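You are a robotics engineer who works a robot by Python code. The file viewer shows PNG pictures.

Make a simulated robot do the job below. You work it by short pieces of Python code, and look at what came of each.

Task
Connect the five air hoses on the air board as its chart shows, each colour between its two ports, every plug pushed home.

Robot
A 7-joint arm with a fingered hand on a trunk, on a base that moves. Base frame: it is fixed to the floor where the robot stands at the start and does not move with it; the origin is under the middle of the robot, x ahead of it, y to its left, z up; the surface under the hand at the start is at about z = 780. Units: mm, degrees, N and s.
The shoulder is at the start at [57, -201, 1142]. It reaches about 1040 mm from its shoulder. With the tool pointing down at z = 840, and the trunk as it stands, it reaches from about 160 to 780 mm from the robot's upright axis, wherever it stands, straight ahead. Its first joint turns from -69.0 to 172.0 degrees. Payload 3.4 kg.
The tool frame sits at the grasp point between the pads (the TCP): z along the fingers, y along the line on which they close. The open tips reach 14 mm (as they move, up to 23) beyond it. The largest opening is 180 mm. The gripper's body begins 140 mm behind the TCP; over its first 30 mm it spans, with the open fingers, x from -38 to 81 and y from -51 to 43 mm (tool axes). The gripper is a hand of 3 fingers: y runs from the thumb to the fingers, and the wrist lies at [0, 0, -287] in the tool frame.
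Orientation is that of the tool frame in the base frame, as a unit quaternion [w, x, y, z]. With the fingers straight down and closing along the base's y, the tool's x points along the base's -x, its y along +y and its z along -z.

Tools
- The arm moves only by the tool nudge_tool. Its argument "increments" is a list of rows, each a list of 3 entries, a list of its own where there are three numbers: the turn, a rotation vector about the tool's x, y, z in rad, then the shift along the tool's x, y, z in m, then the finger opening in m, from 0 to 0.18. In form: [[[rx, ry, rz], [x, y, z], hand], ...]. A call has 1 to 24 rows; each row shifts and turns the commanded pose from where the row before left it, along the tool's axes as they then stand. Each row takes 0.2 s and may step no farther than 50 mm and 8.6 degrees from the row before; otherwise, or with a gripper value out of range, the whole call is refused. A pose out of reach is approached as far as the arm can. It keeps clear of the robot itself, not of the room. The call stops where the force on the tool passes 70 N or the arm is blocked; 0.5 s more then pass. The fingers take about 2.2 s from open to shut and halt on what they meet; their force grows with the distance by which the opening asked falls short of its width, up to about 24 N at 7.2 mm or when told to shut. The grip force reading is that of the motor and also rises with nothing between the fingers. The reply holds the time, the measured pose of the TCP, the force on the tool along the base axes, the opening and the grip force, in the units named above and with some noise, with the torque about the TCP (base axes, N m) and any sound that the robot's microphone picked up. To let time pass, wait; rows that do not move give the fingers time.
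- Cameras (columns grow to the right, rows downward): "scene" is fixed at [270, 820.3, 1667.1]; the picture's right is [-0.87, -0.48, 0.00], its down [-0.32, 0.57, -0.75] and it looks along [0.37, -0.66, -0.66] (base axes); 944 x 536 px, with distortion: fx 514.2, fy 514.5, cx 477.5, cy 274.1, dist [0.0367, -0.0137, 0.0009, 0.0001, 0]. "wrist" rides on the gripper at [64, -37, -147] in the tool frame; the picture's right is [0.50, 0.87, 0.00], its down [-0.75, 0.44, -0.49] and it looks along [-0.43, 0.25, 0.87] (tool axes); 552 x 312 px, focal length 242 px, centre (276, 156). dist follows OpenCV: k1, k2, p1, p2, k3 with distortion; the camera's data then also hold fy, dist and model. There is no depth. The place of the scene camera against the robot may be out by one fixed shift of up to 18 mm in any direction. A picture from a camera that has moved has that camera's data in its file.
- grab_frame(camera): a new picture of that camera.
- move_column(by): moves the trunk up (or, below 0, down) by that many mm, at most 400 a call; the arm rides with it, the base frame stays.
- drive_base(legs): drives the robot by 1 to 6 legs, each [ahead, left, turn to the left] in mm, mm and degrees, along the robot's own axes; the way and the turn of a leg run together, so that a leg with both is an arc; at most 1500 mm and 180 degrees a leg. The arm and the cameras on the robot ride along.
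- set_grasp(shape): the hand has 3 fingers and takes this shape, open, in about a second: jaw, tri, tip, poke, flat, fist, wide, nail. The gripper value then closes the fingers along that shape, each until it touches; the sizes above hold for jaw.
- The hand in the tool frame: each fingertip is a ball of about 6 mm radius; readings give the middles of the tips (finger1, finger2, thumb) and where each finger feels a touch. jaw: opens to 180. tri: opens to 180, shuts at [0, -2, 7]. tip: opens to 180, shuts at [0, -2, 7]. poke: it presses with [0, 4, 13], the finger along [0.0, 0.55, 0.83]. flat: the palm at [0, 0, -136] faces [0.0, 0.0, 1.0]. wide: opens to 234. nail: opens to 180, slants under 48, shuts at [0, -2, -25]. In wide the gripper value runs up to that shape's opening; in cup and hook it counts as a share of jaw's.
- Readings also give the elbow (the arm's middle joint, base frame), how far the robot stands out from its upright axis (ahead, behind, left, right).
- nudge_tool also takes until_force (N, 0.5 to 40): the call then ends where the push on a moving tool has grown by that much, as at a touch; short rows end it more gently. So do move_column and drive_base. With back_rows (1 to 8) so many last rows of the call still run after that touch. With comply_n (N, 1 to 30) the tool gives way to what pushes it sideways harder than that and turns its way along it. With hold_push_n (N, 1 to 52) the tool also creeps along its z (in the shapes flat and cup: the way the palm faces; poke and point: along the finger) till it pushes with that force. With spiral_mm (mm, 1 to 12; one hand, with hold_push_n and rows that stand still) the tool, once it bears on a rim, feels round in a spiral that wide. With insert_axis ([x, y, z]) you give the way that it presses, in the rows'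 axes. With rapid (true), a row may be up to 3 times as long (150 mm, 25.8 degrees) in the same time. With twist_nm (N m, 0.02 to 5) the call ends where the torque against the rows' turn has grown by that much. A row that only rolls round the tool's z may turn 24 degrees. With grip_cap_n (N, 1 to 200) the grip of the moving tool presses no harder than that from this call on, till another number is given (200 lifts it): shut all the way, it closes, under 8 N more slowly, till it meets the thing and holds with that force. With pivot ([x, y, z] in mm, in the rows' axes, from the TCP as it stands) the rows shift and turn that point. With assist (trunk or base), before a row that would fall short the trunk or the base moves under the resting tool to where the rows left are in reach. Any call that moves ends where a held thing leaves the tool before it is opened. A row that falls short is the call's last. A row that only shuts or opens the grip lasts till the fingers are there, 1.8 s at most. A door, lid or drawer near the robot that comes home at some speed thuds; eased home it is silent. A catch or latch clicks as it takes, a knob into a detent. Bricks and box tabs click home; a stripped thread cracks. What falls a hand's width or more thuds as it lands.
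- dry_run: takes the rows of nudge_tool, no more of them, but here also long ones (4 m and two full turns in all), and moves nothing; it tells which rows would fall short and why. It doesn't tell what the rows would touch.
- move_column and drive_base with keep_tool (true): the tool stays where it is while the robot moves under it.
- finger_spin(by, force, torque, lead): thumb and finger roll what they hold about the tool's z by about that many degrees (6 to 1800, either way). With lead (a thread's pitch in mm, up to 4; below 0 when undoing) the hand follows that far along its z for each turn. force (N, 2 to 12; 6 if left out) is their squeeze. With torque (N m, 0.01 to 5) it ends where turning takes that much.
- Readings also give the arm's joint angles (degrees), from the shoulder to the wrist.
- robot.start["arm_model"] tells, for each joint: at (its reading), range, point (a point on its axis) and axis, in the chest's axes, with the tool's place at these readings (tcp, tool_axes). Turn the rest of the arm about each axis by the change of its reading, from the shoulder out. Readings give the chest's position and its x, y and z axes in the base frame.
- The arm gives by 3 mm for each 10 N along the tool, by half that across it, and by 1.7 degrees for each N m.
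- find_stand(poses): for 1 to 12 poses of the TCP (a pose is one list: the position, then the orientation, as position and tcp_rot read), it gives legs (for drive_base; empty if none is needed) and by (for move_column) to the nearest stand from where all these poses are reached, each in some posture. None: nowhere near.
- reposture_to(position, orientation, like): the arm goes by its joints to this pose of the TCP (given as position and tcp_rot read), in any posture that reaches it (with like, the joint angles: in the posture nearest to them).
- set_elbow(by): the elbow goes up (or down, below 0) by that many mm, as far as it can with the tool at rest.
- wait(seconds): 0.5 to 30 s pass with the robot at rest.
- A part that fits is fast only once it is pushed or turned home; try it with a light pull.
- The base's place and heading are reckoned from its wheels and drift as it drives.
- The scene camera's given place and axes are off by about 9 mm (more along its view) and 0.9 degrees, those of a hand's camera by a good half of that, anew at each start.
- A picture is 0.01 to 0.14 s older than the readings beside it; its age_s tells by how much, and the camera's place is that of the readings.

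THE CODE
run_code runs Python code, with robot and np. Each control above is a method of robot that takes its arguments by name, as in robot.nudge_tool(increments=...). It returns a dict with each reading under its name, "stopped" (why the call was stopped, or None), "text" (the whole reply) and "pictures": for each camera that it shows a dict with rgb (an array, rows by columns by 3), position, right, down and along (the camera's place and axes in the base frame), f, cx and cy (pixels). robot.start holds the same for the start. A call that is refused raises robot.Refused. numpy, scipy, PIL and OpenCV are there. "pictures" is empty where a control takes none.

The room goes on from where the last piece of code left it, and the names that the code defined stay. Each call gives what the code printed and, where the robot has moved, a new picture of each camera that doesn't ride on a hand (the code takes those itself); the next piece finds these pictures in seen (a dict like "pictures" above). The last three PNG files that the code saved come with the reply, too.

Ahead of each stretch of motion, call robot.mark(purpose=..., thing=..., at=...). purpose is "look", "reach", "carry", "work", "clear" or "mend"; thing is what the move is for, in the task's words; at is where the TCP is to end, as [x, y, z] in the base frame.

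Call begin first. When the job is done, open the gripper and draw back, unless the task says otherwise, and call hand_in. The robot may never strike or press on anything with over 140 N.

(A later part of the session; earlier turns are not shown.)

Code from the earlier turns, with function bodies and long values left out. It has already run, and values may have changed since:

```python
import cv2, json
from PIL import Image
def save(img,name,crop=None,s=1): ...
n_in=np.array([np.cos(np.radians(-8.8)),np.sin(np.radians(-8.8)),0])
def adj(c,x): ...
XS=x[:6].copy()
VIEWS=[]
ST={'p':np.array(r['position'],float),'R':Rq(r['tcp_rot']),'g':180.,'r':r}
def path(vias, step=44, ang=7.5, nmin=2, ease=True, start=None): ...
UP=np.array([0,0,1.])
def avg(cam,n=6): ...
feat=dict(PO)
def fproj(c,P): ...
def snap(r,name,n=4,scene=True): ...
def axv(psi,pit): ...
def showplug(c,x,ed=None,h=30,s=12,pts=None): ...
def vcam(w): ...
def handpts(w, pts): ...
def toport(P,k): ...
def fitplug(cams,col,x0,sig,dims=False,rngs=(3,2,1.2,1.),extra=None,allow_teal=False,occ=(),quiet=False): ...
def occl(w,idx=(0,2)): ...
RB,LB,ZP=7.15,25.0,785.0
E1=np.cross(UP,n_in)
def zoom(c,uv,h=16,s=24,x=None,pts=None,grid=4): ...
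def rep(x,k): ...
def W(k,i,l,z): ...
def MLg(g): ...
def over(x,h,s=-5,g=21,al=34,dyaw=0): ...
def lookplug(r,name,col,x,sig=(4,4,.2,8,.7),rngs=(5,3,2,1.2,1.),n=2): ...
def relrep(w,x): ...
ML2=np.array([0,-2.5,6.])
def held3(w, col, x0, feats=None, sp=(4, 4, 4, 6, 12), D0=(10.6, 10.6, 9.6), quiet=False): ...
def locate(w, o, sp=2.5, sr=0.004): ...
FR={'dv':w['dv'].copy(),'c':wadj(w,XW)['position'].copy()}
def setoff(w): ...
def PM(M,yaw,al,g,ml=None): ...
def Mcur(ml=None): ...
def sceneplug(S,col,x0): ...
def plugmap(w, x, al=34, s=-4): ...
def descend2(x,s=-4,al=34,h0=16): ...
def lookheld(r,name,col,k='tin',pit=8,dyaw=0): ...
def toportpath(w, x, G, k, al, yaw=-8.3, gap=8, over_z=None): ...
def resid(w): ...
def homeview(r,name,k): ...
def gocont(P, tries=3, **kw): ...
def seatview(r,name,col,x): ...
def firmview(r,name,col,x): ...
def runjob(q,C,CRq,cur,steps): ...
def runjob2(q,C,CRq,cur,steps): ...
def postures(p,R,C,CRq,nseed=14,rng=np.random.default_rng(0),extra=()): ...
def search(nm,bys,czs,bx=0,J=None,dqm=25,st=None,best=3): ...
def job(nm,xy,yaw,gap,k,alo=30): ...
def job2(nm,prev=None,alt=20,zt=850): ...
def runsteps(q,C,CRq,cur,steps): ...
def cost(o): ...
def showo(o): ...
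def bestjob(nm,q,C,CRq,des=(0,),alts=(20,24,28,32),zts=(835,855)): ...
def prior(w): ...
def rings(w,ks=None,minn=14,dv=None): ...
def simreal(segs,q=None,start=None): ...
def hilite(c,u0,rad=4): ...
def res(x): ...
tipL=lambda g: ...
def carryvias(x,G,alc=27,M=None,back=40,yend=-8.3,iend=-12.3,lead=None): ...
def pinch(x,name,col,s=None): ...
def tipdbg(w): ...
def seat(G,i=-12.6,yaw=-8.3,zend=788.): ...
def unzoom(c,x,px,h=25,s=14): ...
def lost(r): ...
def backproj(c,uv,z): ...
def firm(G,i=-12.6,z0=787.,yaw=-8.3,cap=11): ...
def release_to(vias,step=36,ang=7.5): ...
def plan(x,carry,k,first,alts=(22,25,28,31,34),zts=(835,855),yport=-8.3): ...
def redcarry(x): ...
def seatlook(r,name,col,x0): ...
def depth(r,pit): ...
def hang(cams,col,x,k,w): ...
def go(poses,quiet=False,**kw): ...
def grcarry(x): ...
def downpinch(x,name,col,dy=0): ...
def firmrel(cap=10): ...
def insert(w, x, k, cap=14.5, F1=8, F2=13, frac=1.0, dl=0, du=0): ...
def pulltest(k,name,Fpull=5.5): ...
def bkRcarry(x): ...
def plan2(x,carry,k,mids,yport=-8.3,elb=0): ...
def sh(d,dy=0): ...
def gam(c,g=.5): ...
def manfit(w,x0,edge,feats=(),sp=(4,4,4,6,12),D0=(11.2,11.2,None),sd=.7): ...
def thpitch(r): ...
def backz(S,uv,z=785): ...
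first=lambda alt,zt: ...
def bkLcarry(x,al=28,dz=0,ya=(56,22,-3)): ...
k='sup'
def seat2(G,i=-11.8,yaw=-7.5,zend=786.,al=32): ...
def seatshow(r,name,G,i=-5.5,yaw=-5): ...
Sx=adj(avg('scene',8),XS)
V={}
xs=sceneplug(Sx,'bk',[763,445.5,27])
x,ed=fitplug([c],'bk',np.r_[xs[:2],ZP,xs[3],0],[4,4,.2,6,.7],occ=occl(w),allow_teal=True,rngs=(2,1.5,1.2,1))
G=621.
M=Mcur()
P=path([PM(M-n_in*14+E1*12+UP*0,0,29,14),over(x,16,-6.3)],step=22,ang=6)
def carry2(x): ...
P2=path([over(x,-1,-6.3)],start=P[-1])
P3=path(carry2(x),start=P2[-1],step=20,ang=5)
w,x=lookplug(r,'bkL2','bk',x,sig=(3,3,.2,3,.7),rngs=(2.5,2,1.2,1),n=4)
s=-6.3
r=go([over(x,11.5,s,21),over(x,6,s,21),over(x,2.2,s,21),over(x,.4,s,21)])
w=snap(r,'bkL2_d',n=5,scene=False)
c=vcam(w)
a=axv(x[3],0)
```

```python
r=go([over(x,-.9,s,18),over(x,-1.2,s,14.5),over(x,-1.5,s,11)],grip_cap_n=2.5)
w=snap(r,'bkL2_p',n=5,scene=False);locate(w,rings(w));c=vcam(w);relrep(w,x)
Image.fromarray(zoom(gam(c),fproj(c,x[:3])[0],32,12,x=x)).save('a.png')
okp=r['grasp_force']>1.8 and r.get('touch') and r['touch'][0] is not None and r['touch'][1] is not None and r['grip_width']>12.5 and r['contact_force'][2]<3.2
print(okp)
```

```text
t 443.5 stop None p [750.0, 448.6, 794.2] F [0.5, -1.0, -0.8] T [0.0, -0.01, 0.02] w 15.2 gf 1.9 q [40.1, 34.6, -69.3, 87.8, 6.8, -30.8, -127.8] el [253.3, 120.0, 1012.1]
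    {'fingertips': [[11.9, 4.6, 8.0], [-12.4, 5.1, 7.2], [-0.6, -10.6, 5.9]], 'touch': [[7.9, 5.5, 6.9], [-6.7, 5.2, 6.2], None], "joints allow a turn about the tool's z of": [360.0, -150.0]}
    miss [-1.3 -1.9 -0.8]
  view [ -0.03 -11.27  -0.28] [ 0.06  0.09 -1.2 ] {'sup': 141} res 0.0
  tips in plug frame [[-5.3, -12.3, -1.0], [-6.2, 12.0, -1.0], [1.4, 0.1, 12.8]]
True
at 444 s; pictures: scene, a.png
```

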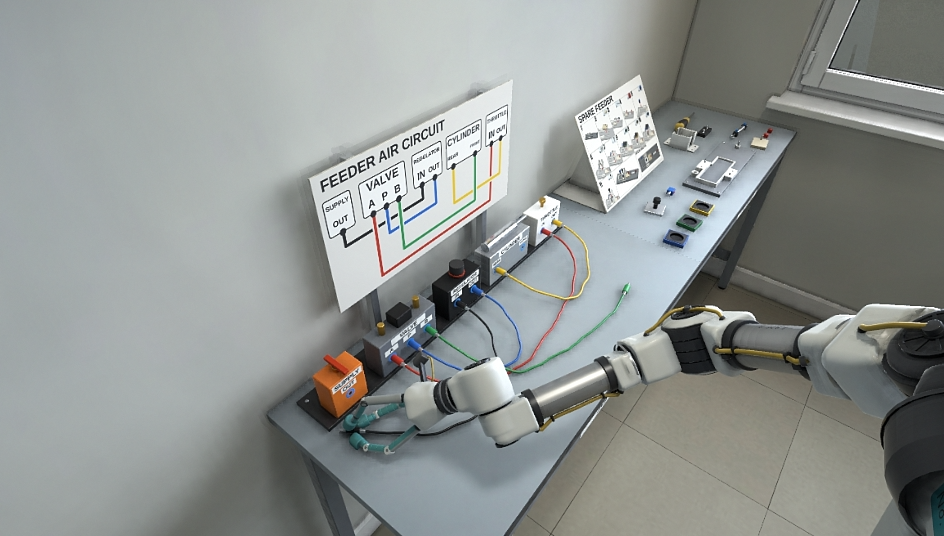

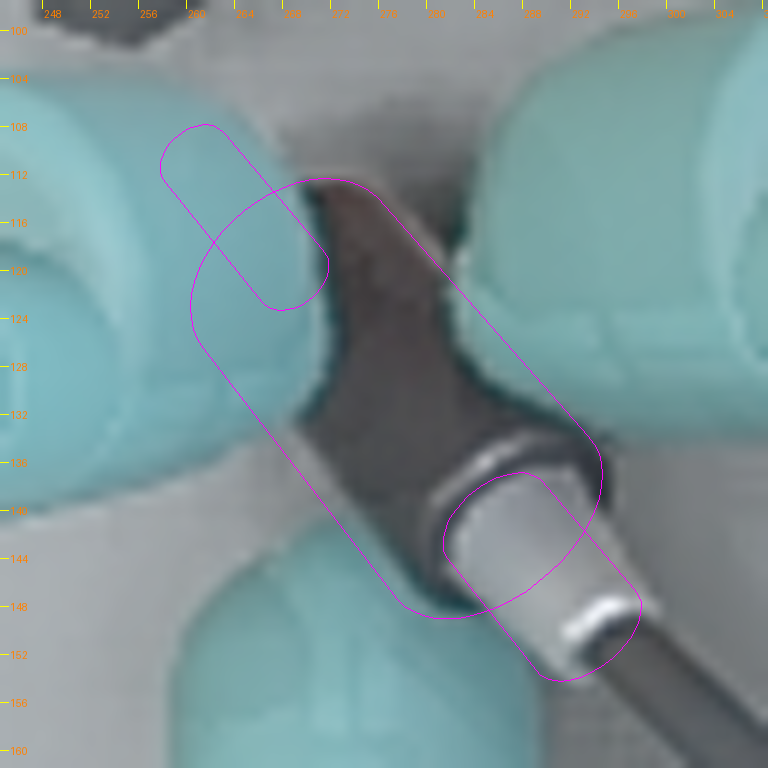

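```python
setoff(w);G=621.5
vias=carry2(x);vias[0]=PM(np.r_[Mcur()[:2]-axv(x[3],0)[:2]*1.5,794],x[3]-1,32,11)
robot.mark(purpose='carry',thing='left plug of the black hose to the supply OUT port',at=list(map(float,vias[-1][0])))
r=gocont(path(vias,step=18,ang=4.5))
w=snap(r,'bkL2_c',n=6,scene=False);locate(w,rings(w));setoff(w);c=vcam(w);Sx=adj(avg('scene',6),XS);print(tipdbg(w))
zz=w['R'][:,2];psi=np.degrees(np.arctan2(zz[1],zz[0])+FR['dv'][5]);x=np.r_[Mcur()+axv(psi,6)*6,psi,6,RB,LB];print(psi)
Image.fromarray(np.hstack([zoom(gam(c),fproj(c,x[:3])[0],32,12,x=x),zoom(gam(Sx),fproj(Sx,x[:3])[0],16,24,x=x)])).save('a.png');save(w['rgb'],'b.png',None,2)
```

```text
t 446.3 stop None p [769.7, 351.3, 811.6] F [-0.2, -0.1, -1.5] T [0.0, 0.03, 0.0] w 15.2 gf 2.5 q [30.2, 24.7, -52.8, 85.3, -16.9, -55.0, -109.3] el [227.1, 176.5, 958.0]
    {'fingertips': [[11.9, 4.6, 8.0], [-12.4, 5.1, 7.2], [-0.6, -10.6, 5.9]], 'touch': [[6.5, 5.1, 7.4], [-7.0, 5.0, 7.0], None], "joints allow a turn about the tool's z of": [350.0, -130.0]}
    miss [ 0.6 -2.4 -1.4]
  view [ -1.47 -10.96  -0.43] [ 0.1   0.09 -1.23] {'sup': 93, 'A': 97} res 0.0
[array([-11.8, 609.2, -26.4]), array([-13.2, 633.5, -26.4]), array([ -5.9, 621.8, -12.3])]
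-7.51851012029808
at 446 s; pictures: scene, a.png, b.png
```

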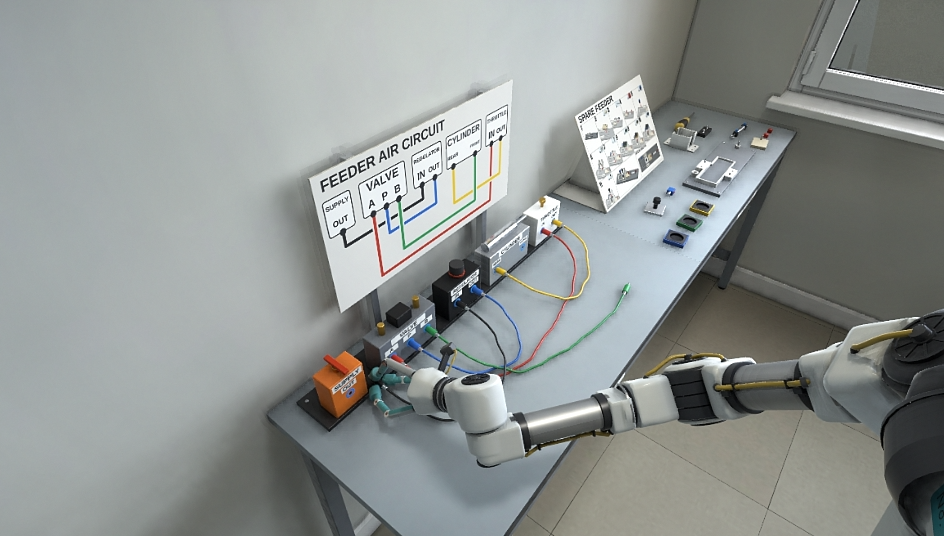

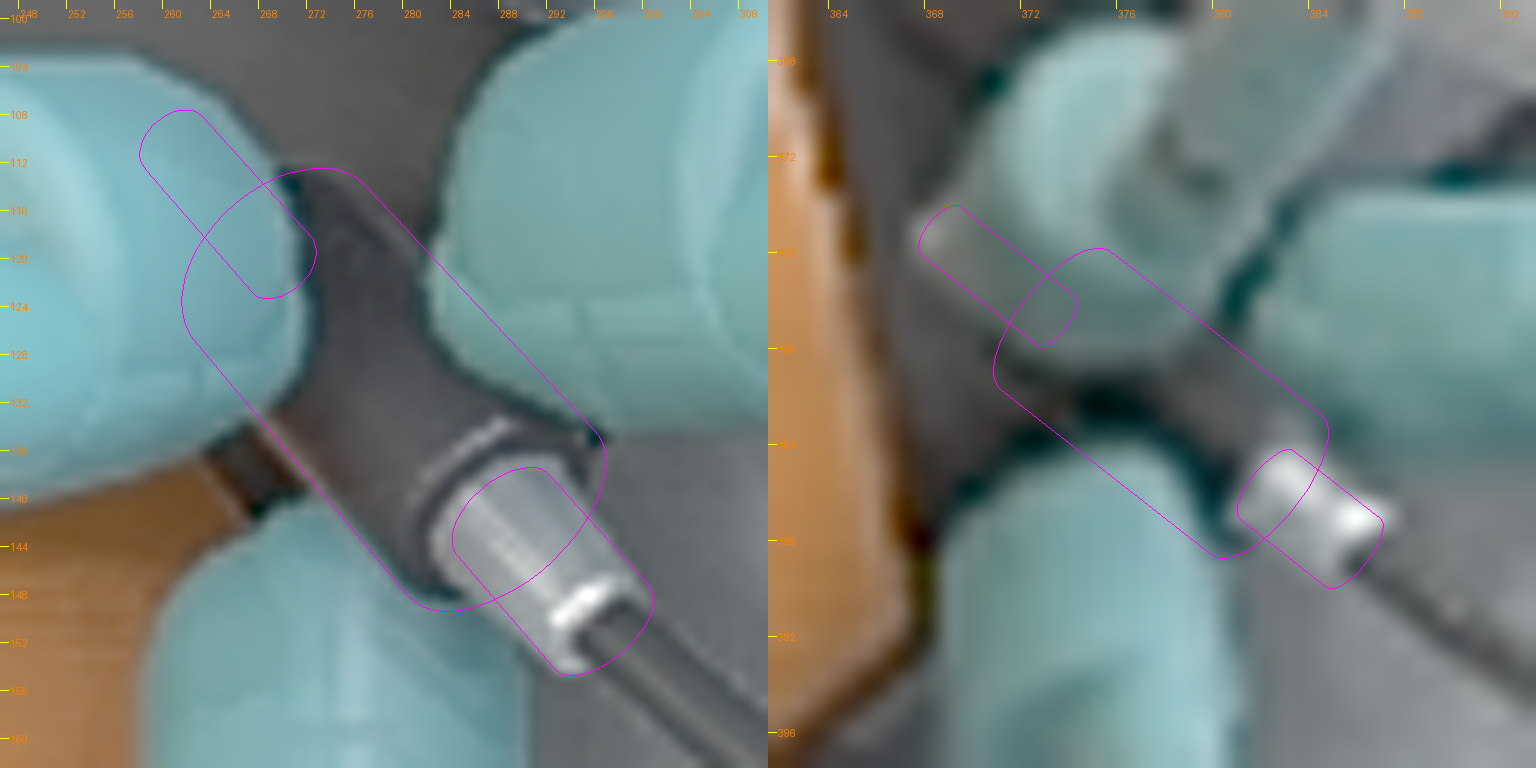

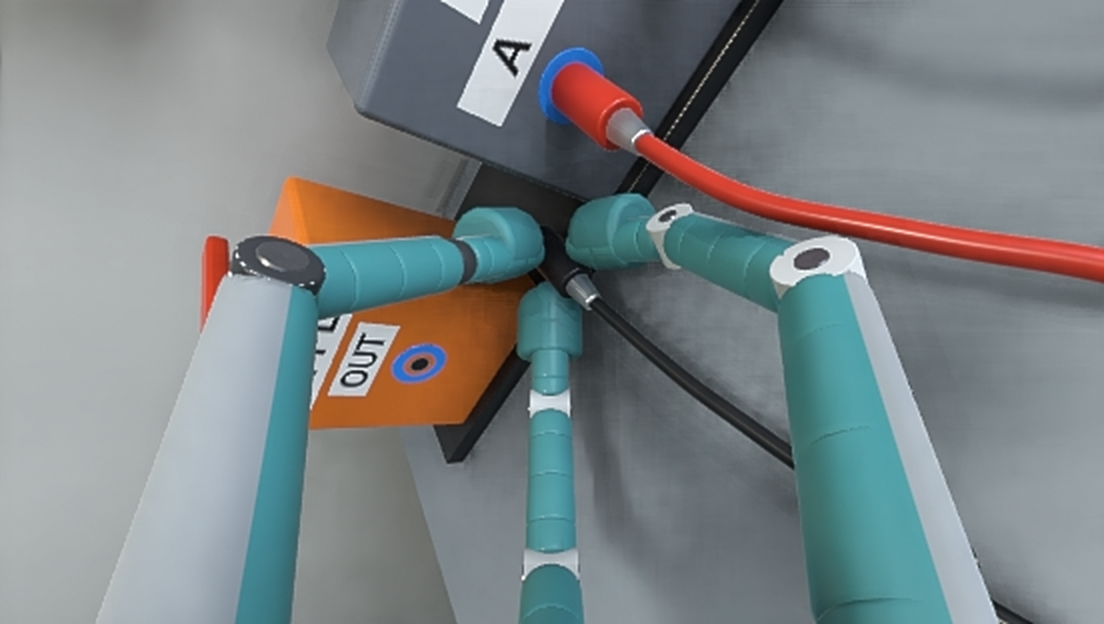

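```python
G=621.3
r=seat2(G,i=-12.3,yaw=-7.8,zend=786.,al=31.3);w,x=seatshow(r,'bkL2_s',G,-5,-7.5)
```

```text
t 448.0 stop None p [769.3, 353.3, 799.6] F [-1.4, -0.3, 6.1] T [0.0, -0.06, 0.02] w 13.6 gf 2.3 q [29.7, 24.1, -52.9, 83.4, -18.3, -53.4, -107.9] el [224.7, 177.9, 957.1]
    {'fingertips': [[11.9, 4.2, 7.1], [-10.9, 4.2, 6.5], [-0.1, -13.3, 7.5]], 'touch': [[7.1, 3.3, 5.7], [-6.9, 3.6, 6.4], [-1.1, -10.4, 10.3]], "joints allow a turn about the tool's z of": [350.0, -130.0]}
    miss [-0.6 -0.5  1.8]
  view [ -1.73 -11.12  -0.07] [-0.01  0.1  -1.16] {'sup': 98, 'A': 106} res 0.0
[array([-13.6, 609.9, -37. ]), array([-14.4, 632.7, -36.6]), array([ -4.3, 622. , -22.2])]
12.5 [np.float64(1.1), np.float64(0.7)] [np.float64(3.5), np.float64(3.2)]
at 448 s; pictures: scene, a.png
```

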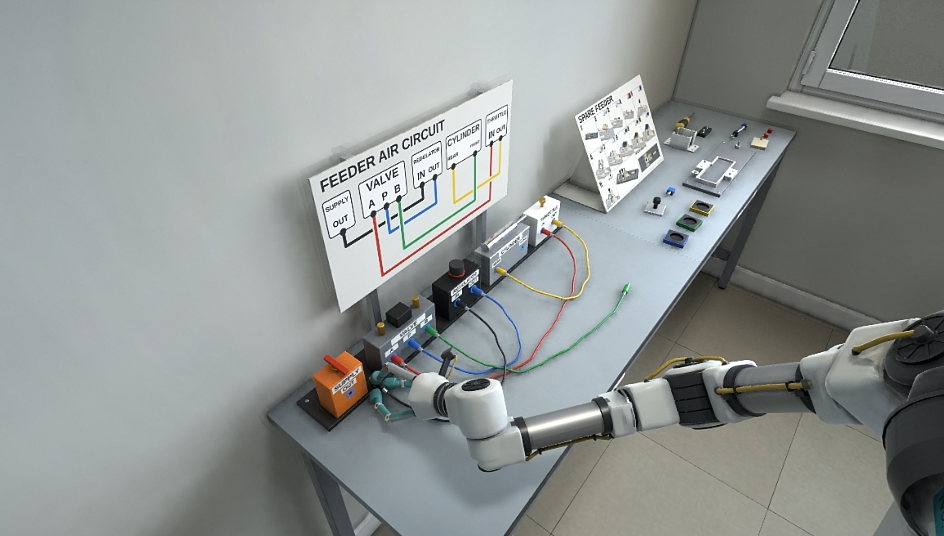

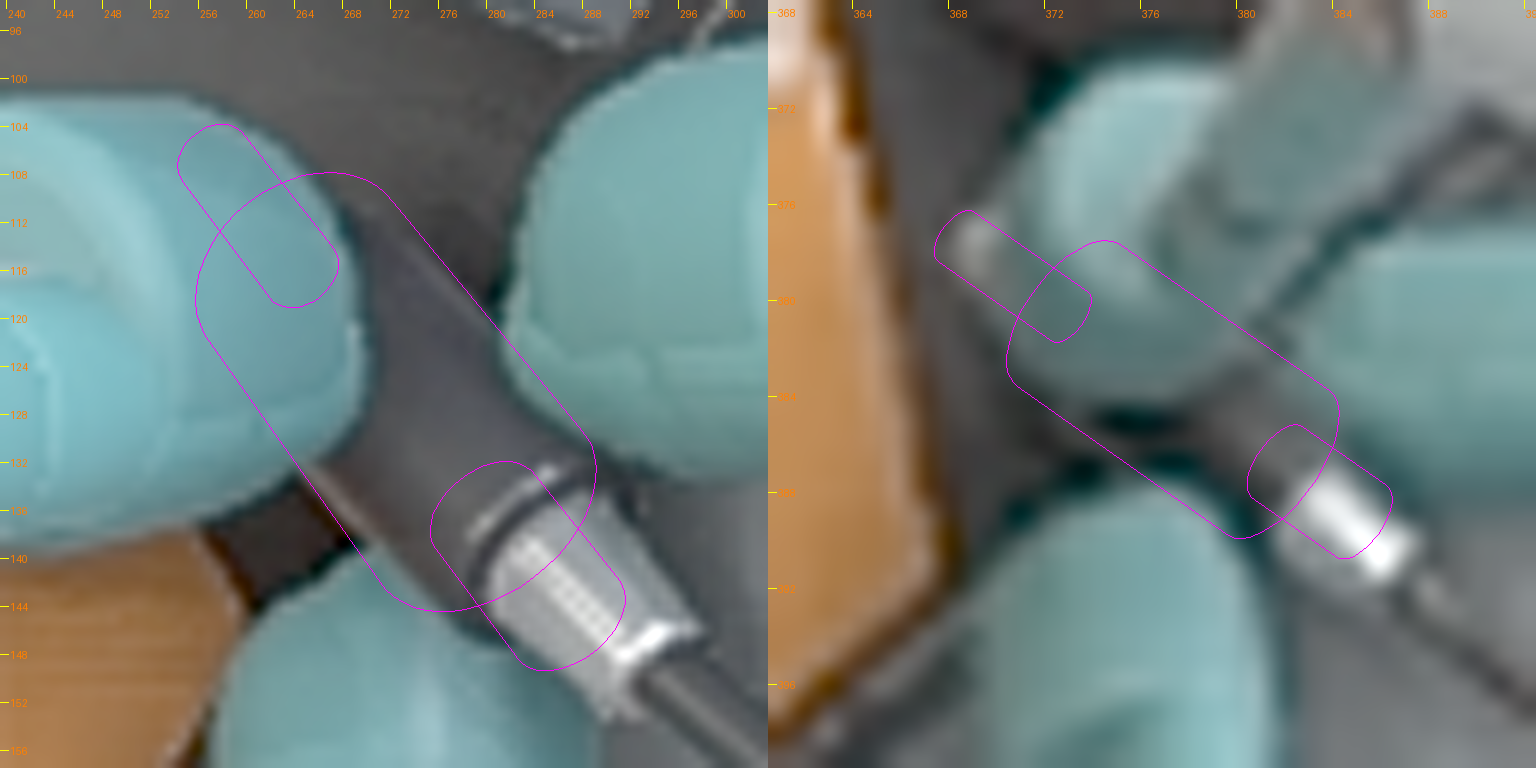

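```python
p0,R0=ST['p'].copy(),ST['R'].copy()
r=gocont([(p0+n_in*1.8+UP*.6,R0,11),(p0+n_in*3.3,R0,11),(p0+n_in*3.4-UP*1.,R0,11)])
w,x=seatshow(r,'bkL2_s2',G,-5.5,-7.5)
```

```text
t 449.0 stop None p [771.2, 351.7, 800.0] F [-2.7, 0.6, 6.0] T [-0.02, -0.1, 0.0] w 15.1 gf 2.5 q [30.0, 23.9, -53.0, 82.5, -18.3, -52.9, -107.8] el [225.7, 176.6, 954.6]
    {'fingertips': [[10.8, 4.4, 7.4], [-11.0, 5.1, 6.2], [0.3, -13.9, 7.1]], 'touch': [[6.6, 3.5, 6.1], [-6.4, 2.9, 6.6], [-0.2, -11.0, 9.5]], "joints allow a turn about the tool's z of": [350.0, -130.0]}
    miss [-2.  -1.6  3.2]
  view [ -1.11 -10.84  -0.7 ] [ 0.02  0.1  -1.18] {'sup': 99, 'A': 108} res 0.0
[array([-10.4, 610.7, -38.7]), array([-12.1, 632.5, -38.6]), array([ -1.3, 621.3, -22.8])]
8.3 [np.float64(3.0), np.float64(2.8)] [np.float64(4.5), np.float64(4.5)]
at 449 s; pictures: scene, a.png
```

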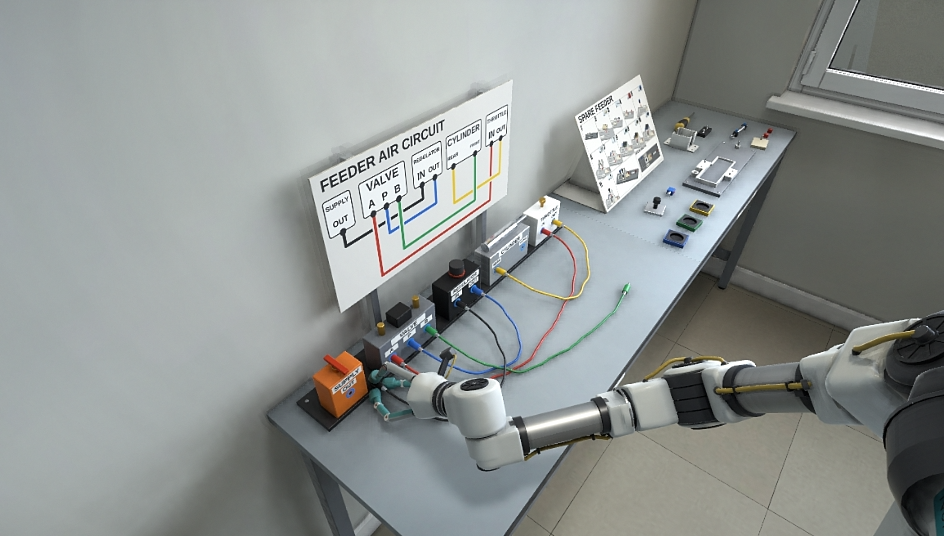

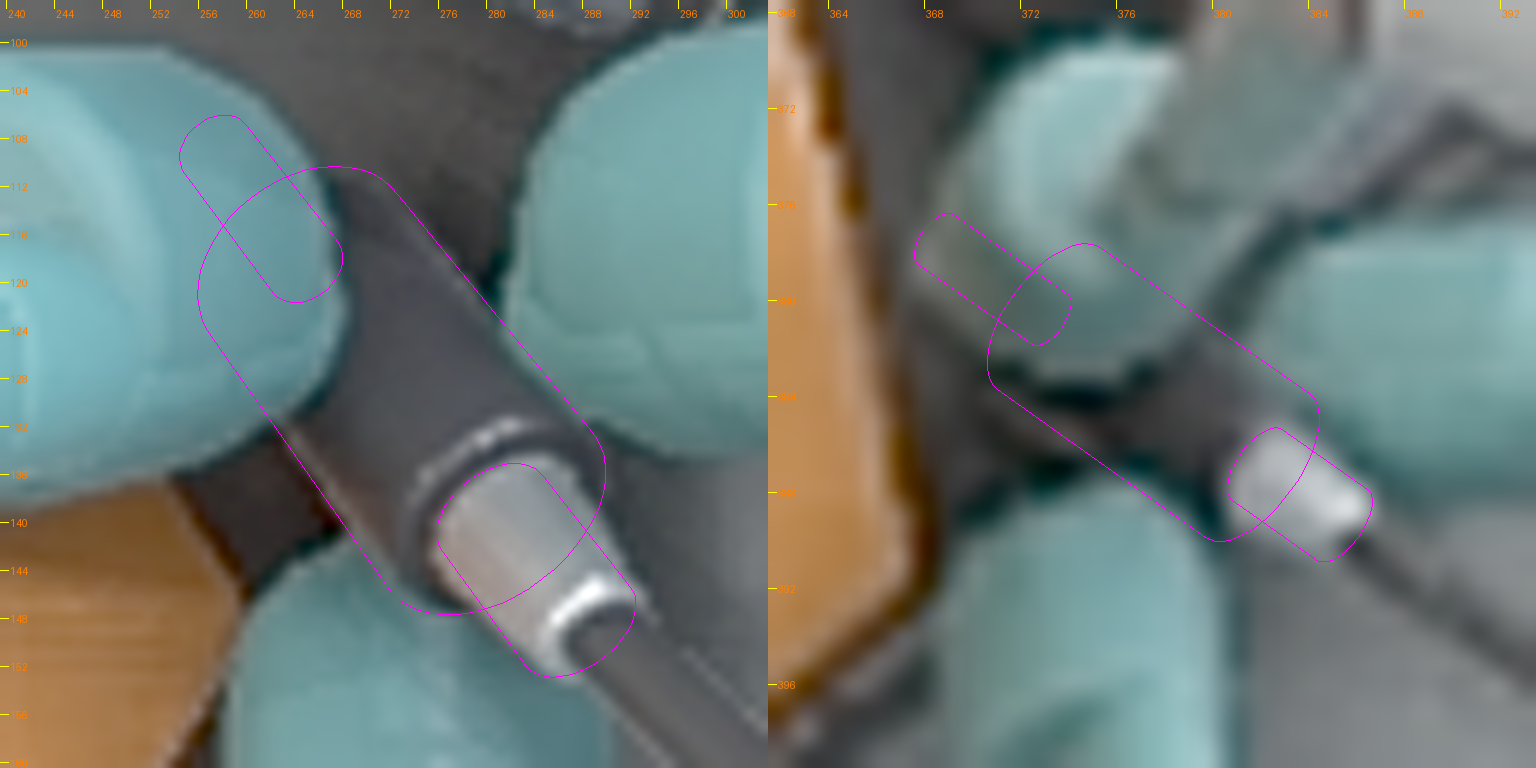

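```python
r=firmrel(10)
w=snap(r,'bkL2_f',n=6,scene=False);locate(w,rings(w));setoff(w);c=vcam(w);Sx=adj(avg('scene',6),XS);print(tipdbg(w))
zz=w['R'][:,2];psi=np.degrees(np.arctan2(zz[1],zz[0])+FR['dv'][5]);al0=np.degrees(np.arcsin(-zz[2]));print(psi,al0)
x=np.r_[handpts(w,ML2)[0]+axv(psi,-2)*2.5-UP*2.6,psi,-2,RB,LB]
Image.fromarray(np.hstack([zoom(gam(c),fproj(c,x[:3])[0],32,12,x=x),zoom(gam(Sx),fproj(Sx,x[:3])[0],16,24,x=x)])).save('a.png')
```

```text
t 450.5 stop None p [770.3, 351.4, 804.5] F [-0.2, -0.1, -0.7] T [-0.02, 0.02, -0.02] w 15.3 gf 9.7 q [28.5, 24.1, -52.7, 82.3, -24.4, -51.2, -104.4] el [219.2, 178.4, 953.9]
    {'fingertips': [[9.3, 4.0, 6.0], [-10.0, 3.9, 6.4], [-0.1, -11.9, 6.1]], 'touch': [[6.3, 1.4, 5.9], [-6.7, 1.7, 6.2], [-0.6, -9.0, 9.2]], "joints allow a turn about the tool's z of": [340.0, -130.0]}
    miss [-1.4 -2.2 -0.6]
  view [ -0.02 -11.14  -0.93] [-0.01  0.1  -1.2 ] {'sup': 97, 'A': 104} res 0.0
[array([-12. , 610.6, -32.1]), array([-11.9, 629.9, -32.3]), array([ -4.6, 620.2, -18.1])]
-7.716538378272621 27.61772689439465
at 451 s; pictures: scene, a.png
```

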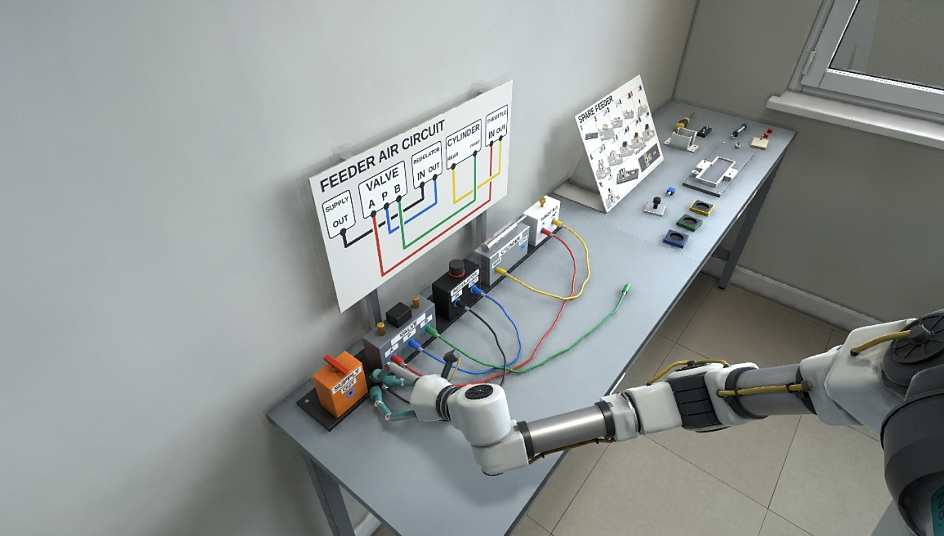

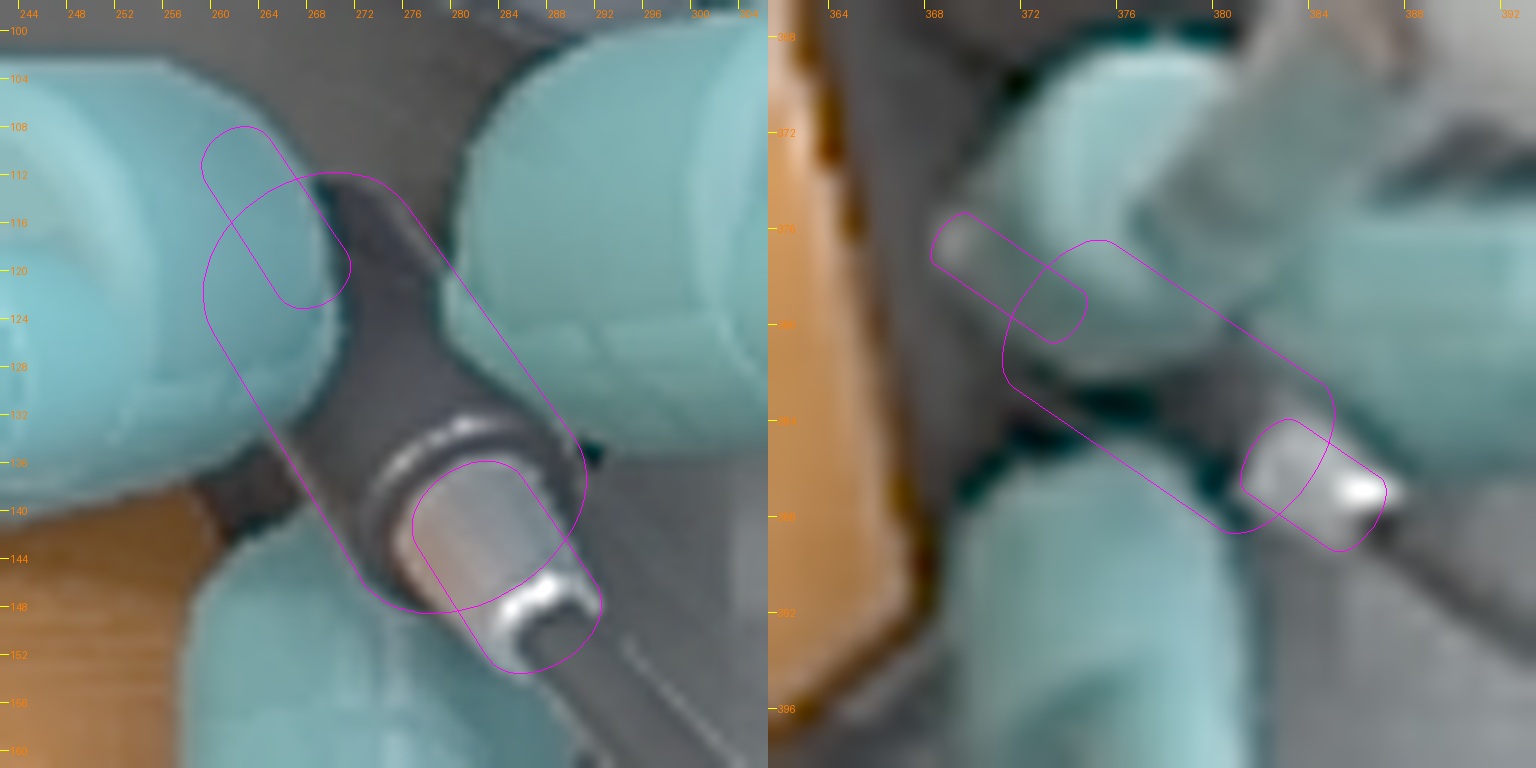

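```python
edge=[(266,134.8),(269,140),(273,146),(277,148.3),(270.3,111.6),(275.3,114),(278.3,118.4),(290.5,136.3)]
x=manfit(w,x,edge,feats=[(None,-22.5,np.array([288,149]),.7),(Sx,-22.5,np.array([386.2,387.7]),1.),(Sx,24,np.array([369.5,376.7]),1.)],D0=(10.6,10.6,9.6))
yaw=psi+(-8.3-x[3])*.8-1.;al=float(np.clip(al0+x[4],24,29));print(yaw,al,toport(x[:3],'tin'))
assert abs(x[3]-psi)<6 and abs(x[4])<8
P=path(toportpath(w,x,G,k,al,yaw,gap=7),step=17,ang=4.5)
robot.mark(purpose='carry',thing='left plug of the black hose to the supply OUT port',at=list(map(float,P[-1][0])))
r=gocont(P)
w=snap(r,'bkL2_t',n=8,scene=False);w['S']=Sx=adj(avg('scene',8),XS);locate(w,rings(w));setoff(w);c=vcam(w);print(tipdbg(w))
x,ed=held3(w,'bk',np.r_[W(k,-33.3,0,828),-8.3,0]);rep(x,k)
Image.fromarray(np.hstack([zoom(gam(c),fproj(c,x[:3])[0],32,12,x=x,pts=feat[k]),zoom(gam(Sx,.7),fproj(Sx,x[:3])[0],16,24,x=x,pts=feat[k])])).save('a.png');save(w['rgb'],'b.png',None,2)
```

```text
man [780.05 337.72 799.81  -8.21  -0.14] sd [0.77 0.26 0.56 1.07 1.77] res [ 0.1 -0.3  0.  -0.8 -0.3 -0.5 -0.1 -0.  -0.9  0.5  0.7 -0.4  0.7 -0.1  0.2  0.6 -0.3 -0.1 -0.1  0.2 -0.1  0.2]
  tips in plug frame [[-5.2, -9.1, -4.0], [-5.0, 10.2, -4.1], [2.1, 0.4, 10.0]]
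-8.789946846665837 27.47937453075582 [ -6.79 619.78 -28.18]
t 452.6 stop None p [751.5, 418.9, 832.7] F [0.1, -0.1, -1.3] T [0.0, -0.04, -0.01] w 16.0 gf 10.1 q [28.8, 17.6, -53.8, 86.0, -26.2, -60.8, -106.7] el [224.9, 218.1, 942.0]
    {'fingertips': [[11.4, 3.1, 6.0], [-10.0, 3.1, 5.5], [-0.1, -11.9, 6.1]], 'touch': [[7.1, 1.4, 6.1], [-7.0, 2.1, 5.7], [0.1, -7.6, 6.7]], "joints allow a turn about the tool's z of": [330.0, -130.0]}
    miss [-1.8 -1.  -0.6]
  view [  0.33 -10.65  -1.53] [ 0.    0.13 -1.19] {'sup': 58} res 0.0
[array([-38.5, 673.5,  -2.4]), array([-38.9, 694.9,  -2.3]), array([-31.4, 685. ,  10.8])]
bk fit [761.11 405.77 828.66  -7.55   3.33] sd [1.25 0.32 0.58 2.85 6.26] n [21] rms 0.28
  tips in plug frame [[-3.4, -10.9, -2.9], [-3.5, 10.6, -2.7], [4.6, 0.6, 9.8]]
  tip (in,left,up) [-9.15  1.73  2.16] yaw 0.8 pitch 3.3
at 453 s; pictures: scene, a.png, b.png
```

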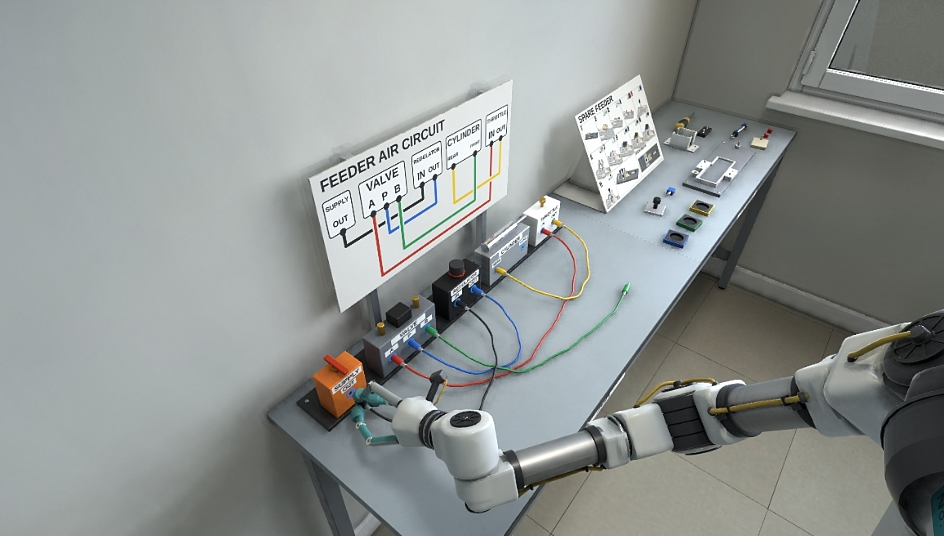

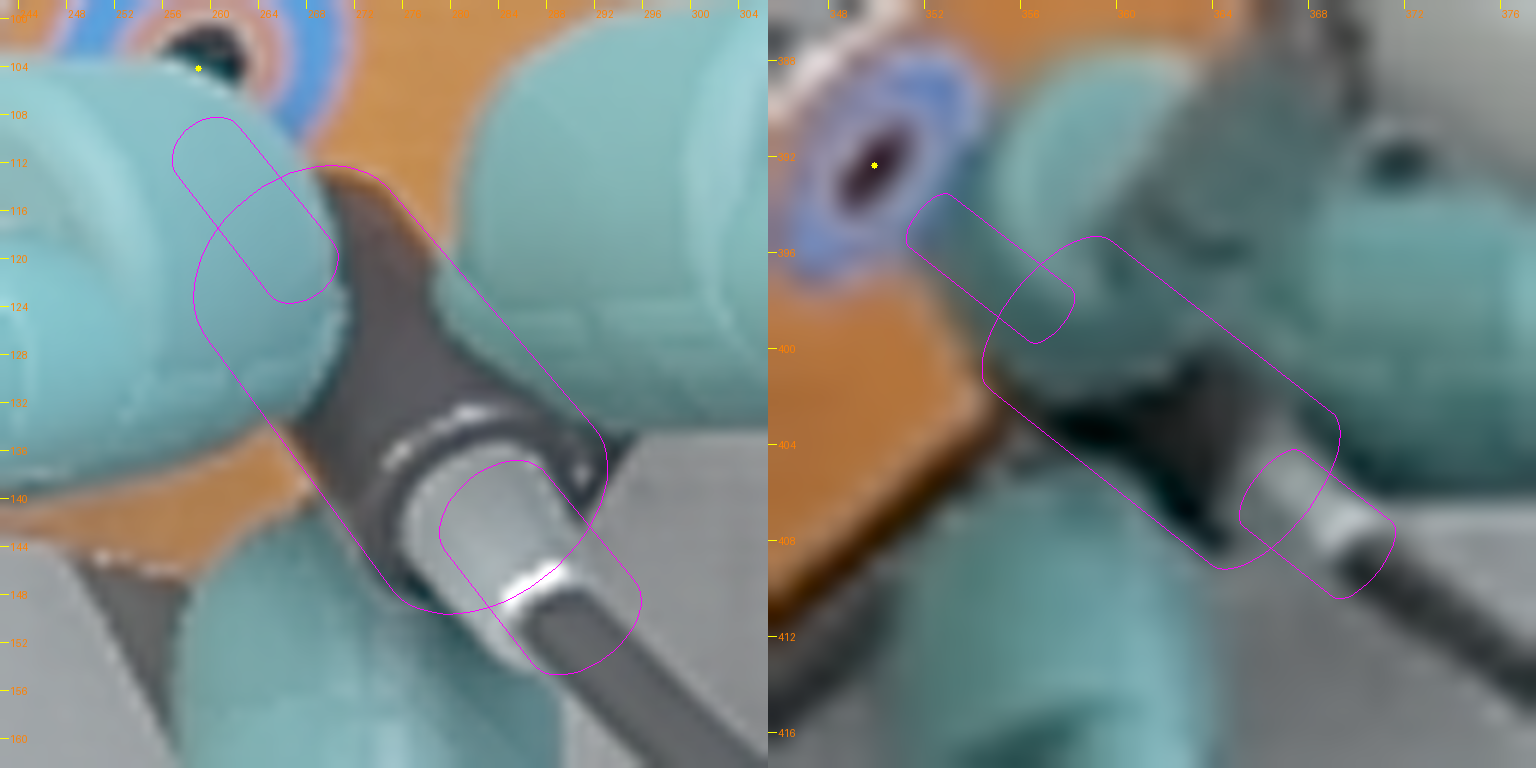

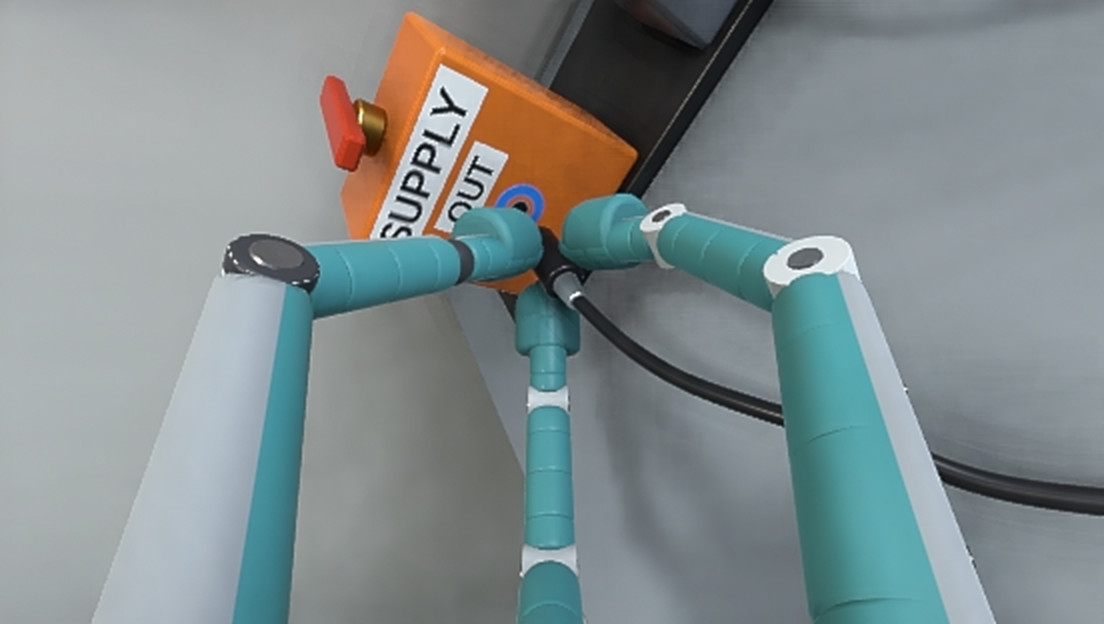

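```python
edge=[(270.3,112.2),(274,113.3),(278.3,118.7),(266.2,134.7),(269,139.7),(273,146),(277,148.7),(291.7,137.5)]
x=manfit(w,np.r_[W(k,-33.3,1,828.5),-8,0],edge,feats=[(None,-22.5,np.array([288.2,149.3]),.6),(Sx,-22.5,np.array([369.9,408.2]),.8)],D0=(10.6,10.6,9.6))
rep(x,k)
x3,ed=held3(w,'bk',x[:5],feats=[(c,-22.5,np.array([288.2,149.3]),.5),(Sx,-22.5,np.array([369.9,408.2]),.8)]);rep(x3,k)
Image.fromarray(np.hstack([zoom(gam(c),fproj(c,x[:3])[0],32,12,x=x,pts=feat[k]),zoom(gam(Sx,.7),fproj(Sx,x[:3])[0],16,24,x=x,pts=np.vstack([feat[k],handpts(w,r['fingertips'])]))])).save('a.png')
Image.fromarray(np.hstack([zoom(V['bkL2_c'] if 'bkL2_c' in V else [v for v in VIEWS if v['name']=='bkL2_d'][0],np.array([335,70]),20,18) if False else zoom(c,fproj(c,feat[k])[0],20,18,pts=feat[k]),zoom(vcam([v for v in VIEWS if v['name']=='bkL2_c'][0]),fproj(vcam([v for v in VIEWS if v['name']=='bkL2_c'][0]),feat[k])[0],20,18,pts=feat[k])])).save('b.png')
```

```text
man [761.6  405.63 829.06  -8.16  -1.03] sd [0.81 0.25 0.54 0.95 1.68] res [-0.4 -0.1  0.5  0.4 -0.3 -0.3 -0.7 -1.   1.1  0.7  0.3  0.3  0.7  0.  -0.1 -0.4  0.1  0.1 -0.  -0.1]
  tips in plug frame [[-3.6, -10.8, -3.6], [-3.9, 10.6, -3.4], [3.3, 0.7, 9.8]]
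  tip (in,left,up) [-8.61  1.39  0.55] yaw 0.2 pitch -1.0
bk fit [762.04 405.83 828.61  -6.79  -1.31] sd [0.21 0.09 0.32 0.7  1.29] n [23] rms 0.41
  tips in plug frame [[-4.2, -11.0, -3.2], [-4.1, 10.4, -3.0], [2.8, 0.3, 10.2]]
  tip (in,left,up) [-8.22  2.27 -0.03] yaw 1.5 pitch -1.3
at 453 s; pictures: a.png, b.png
```

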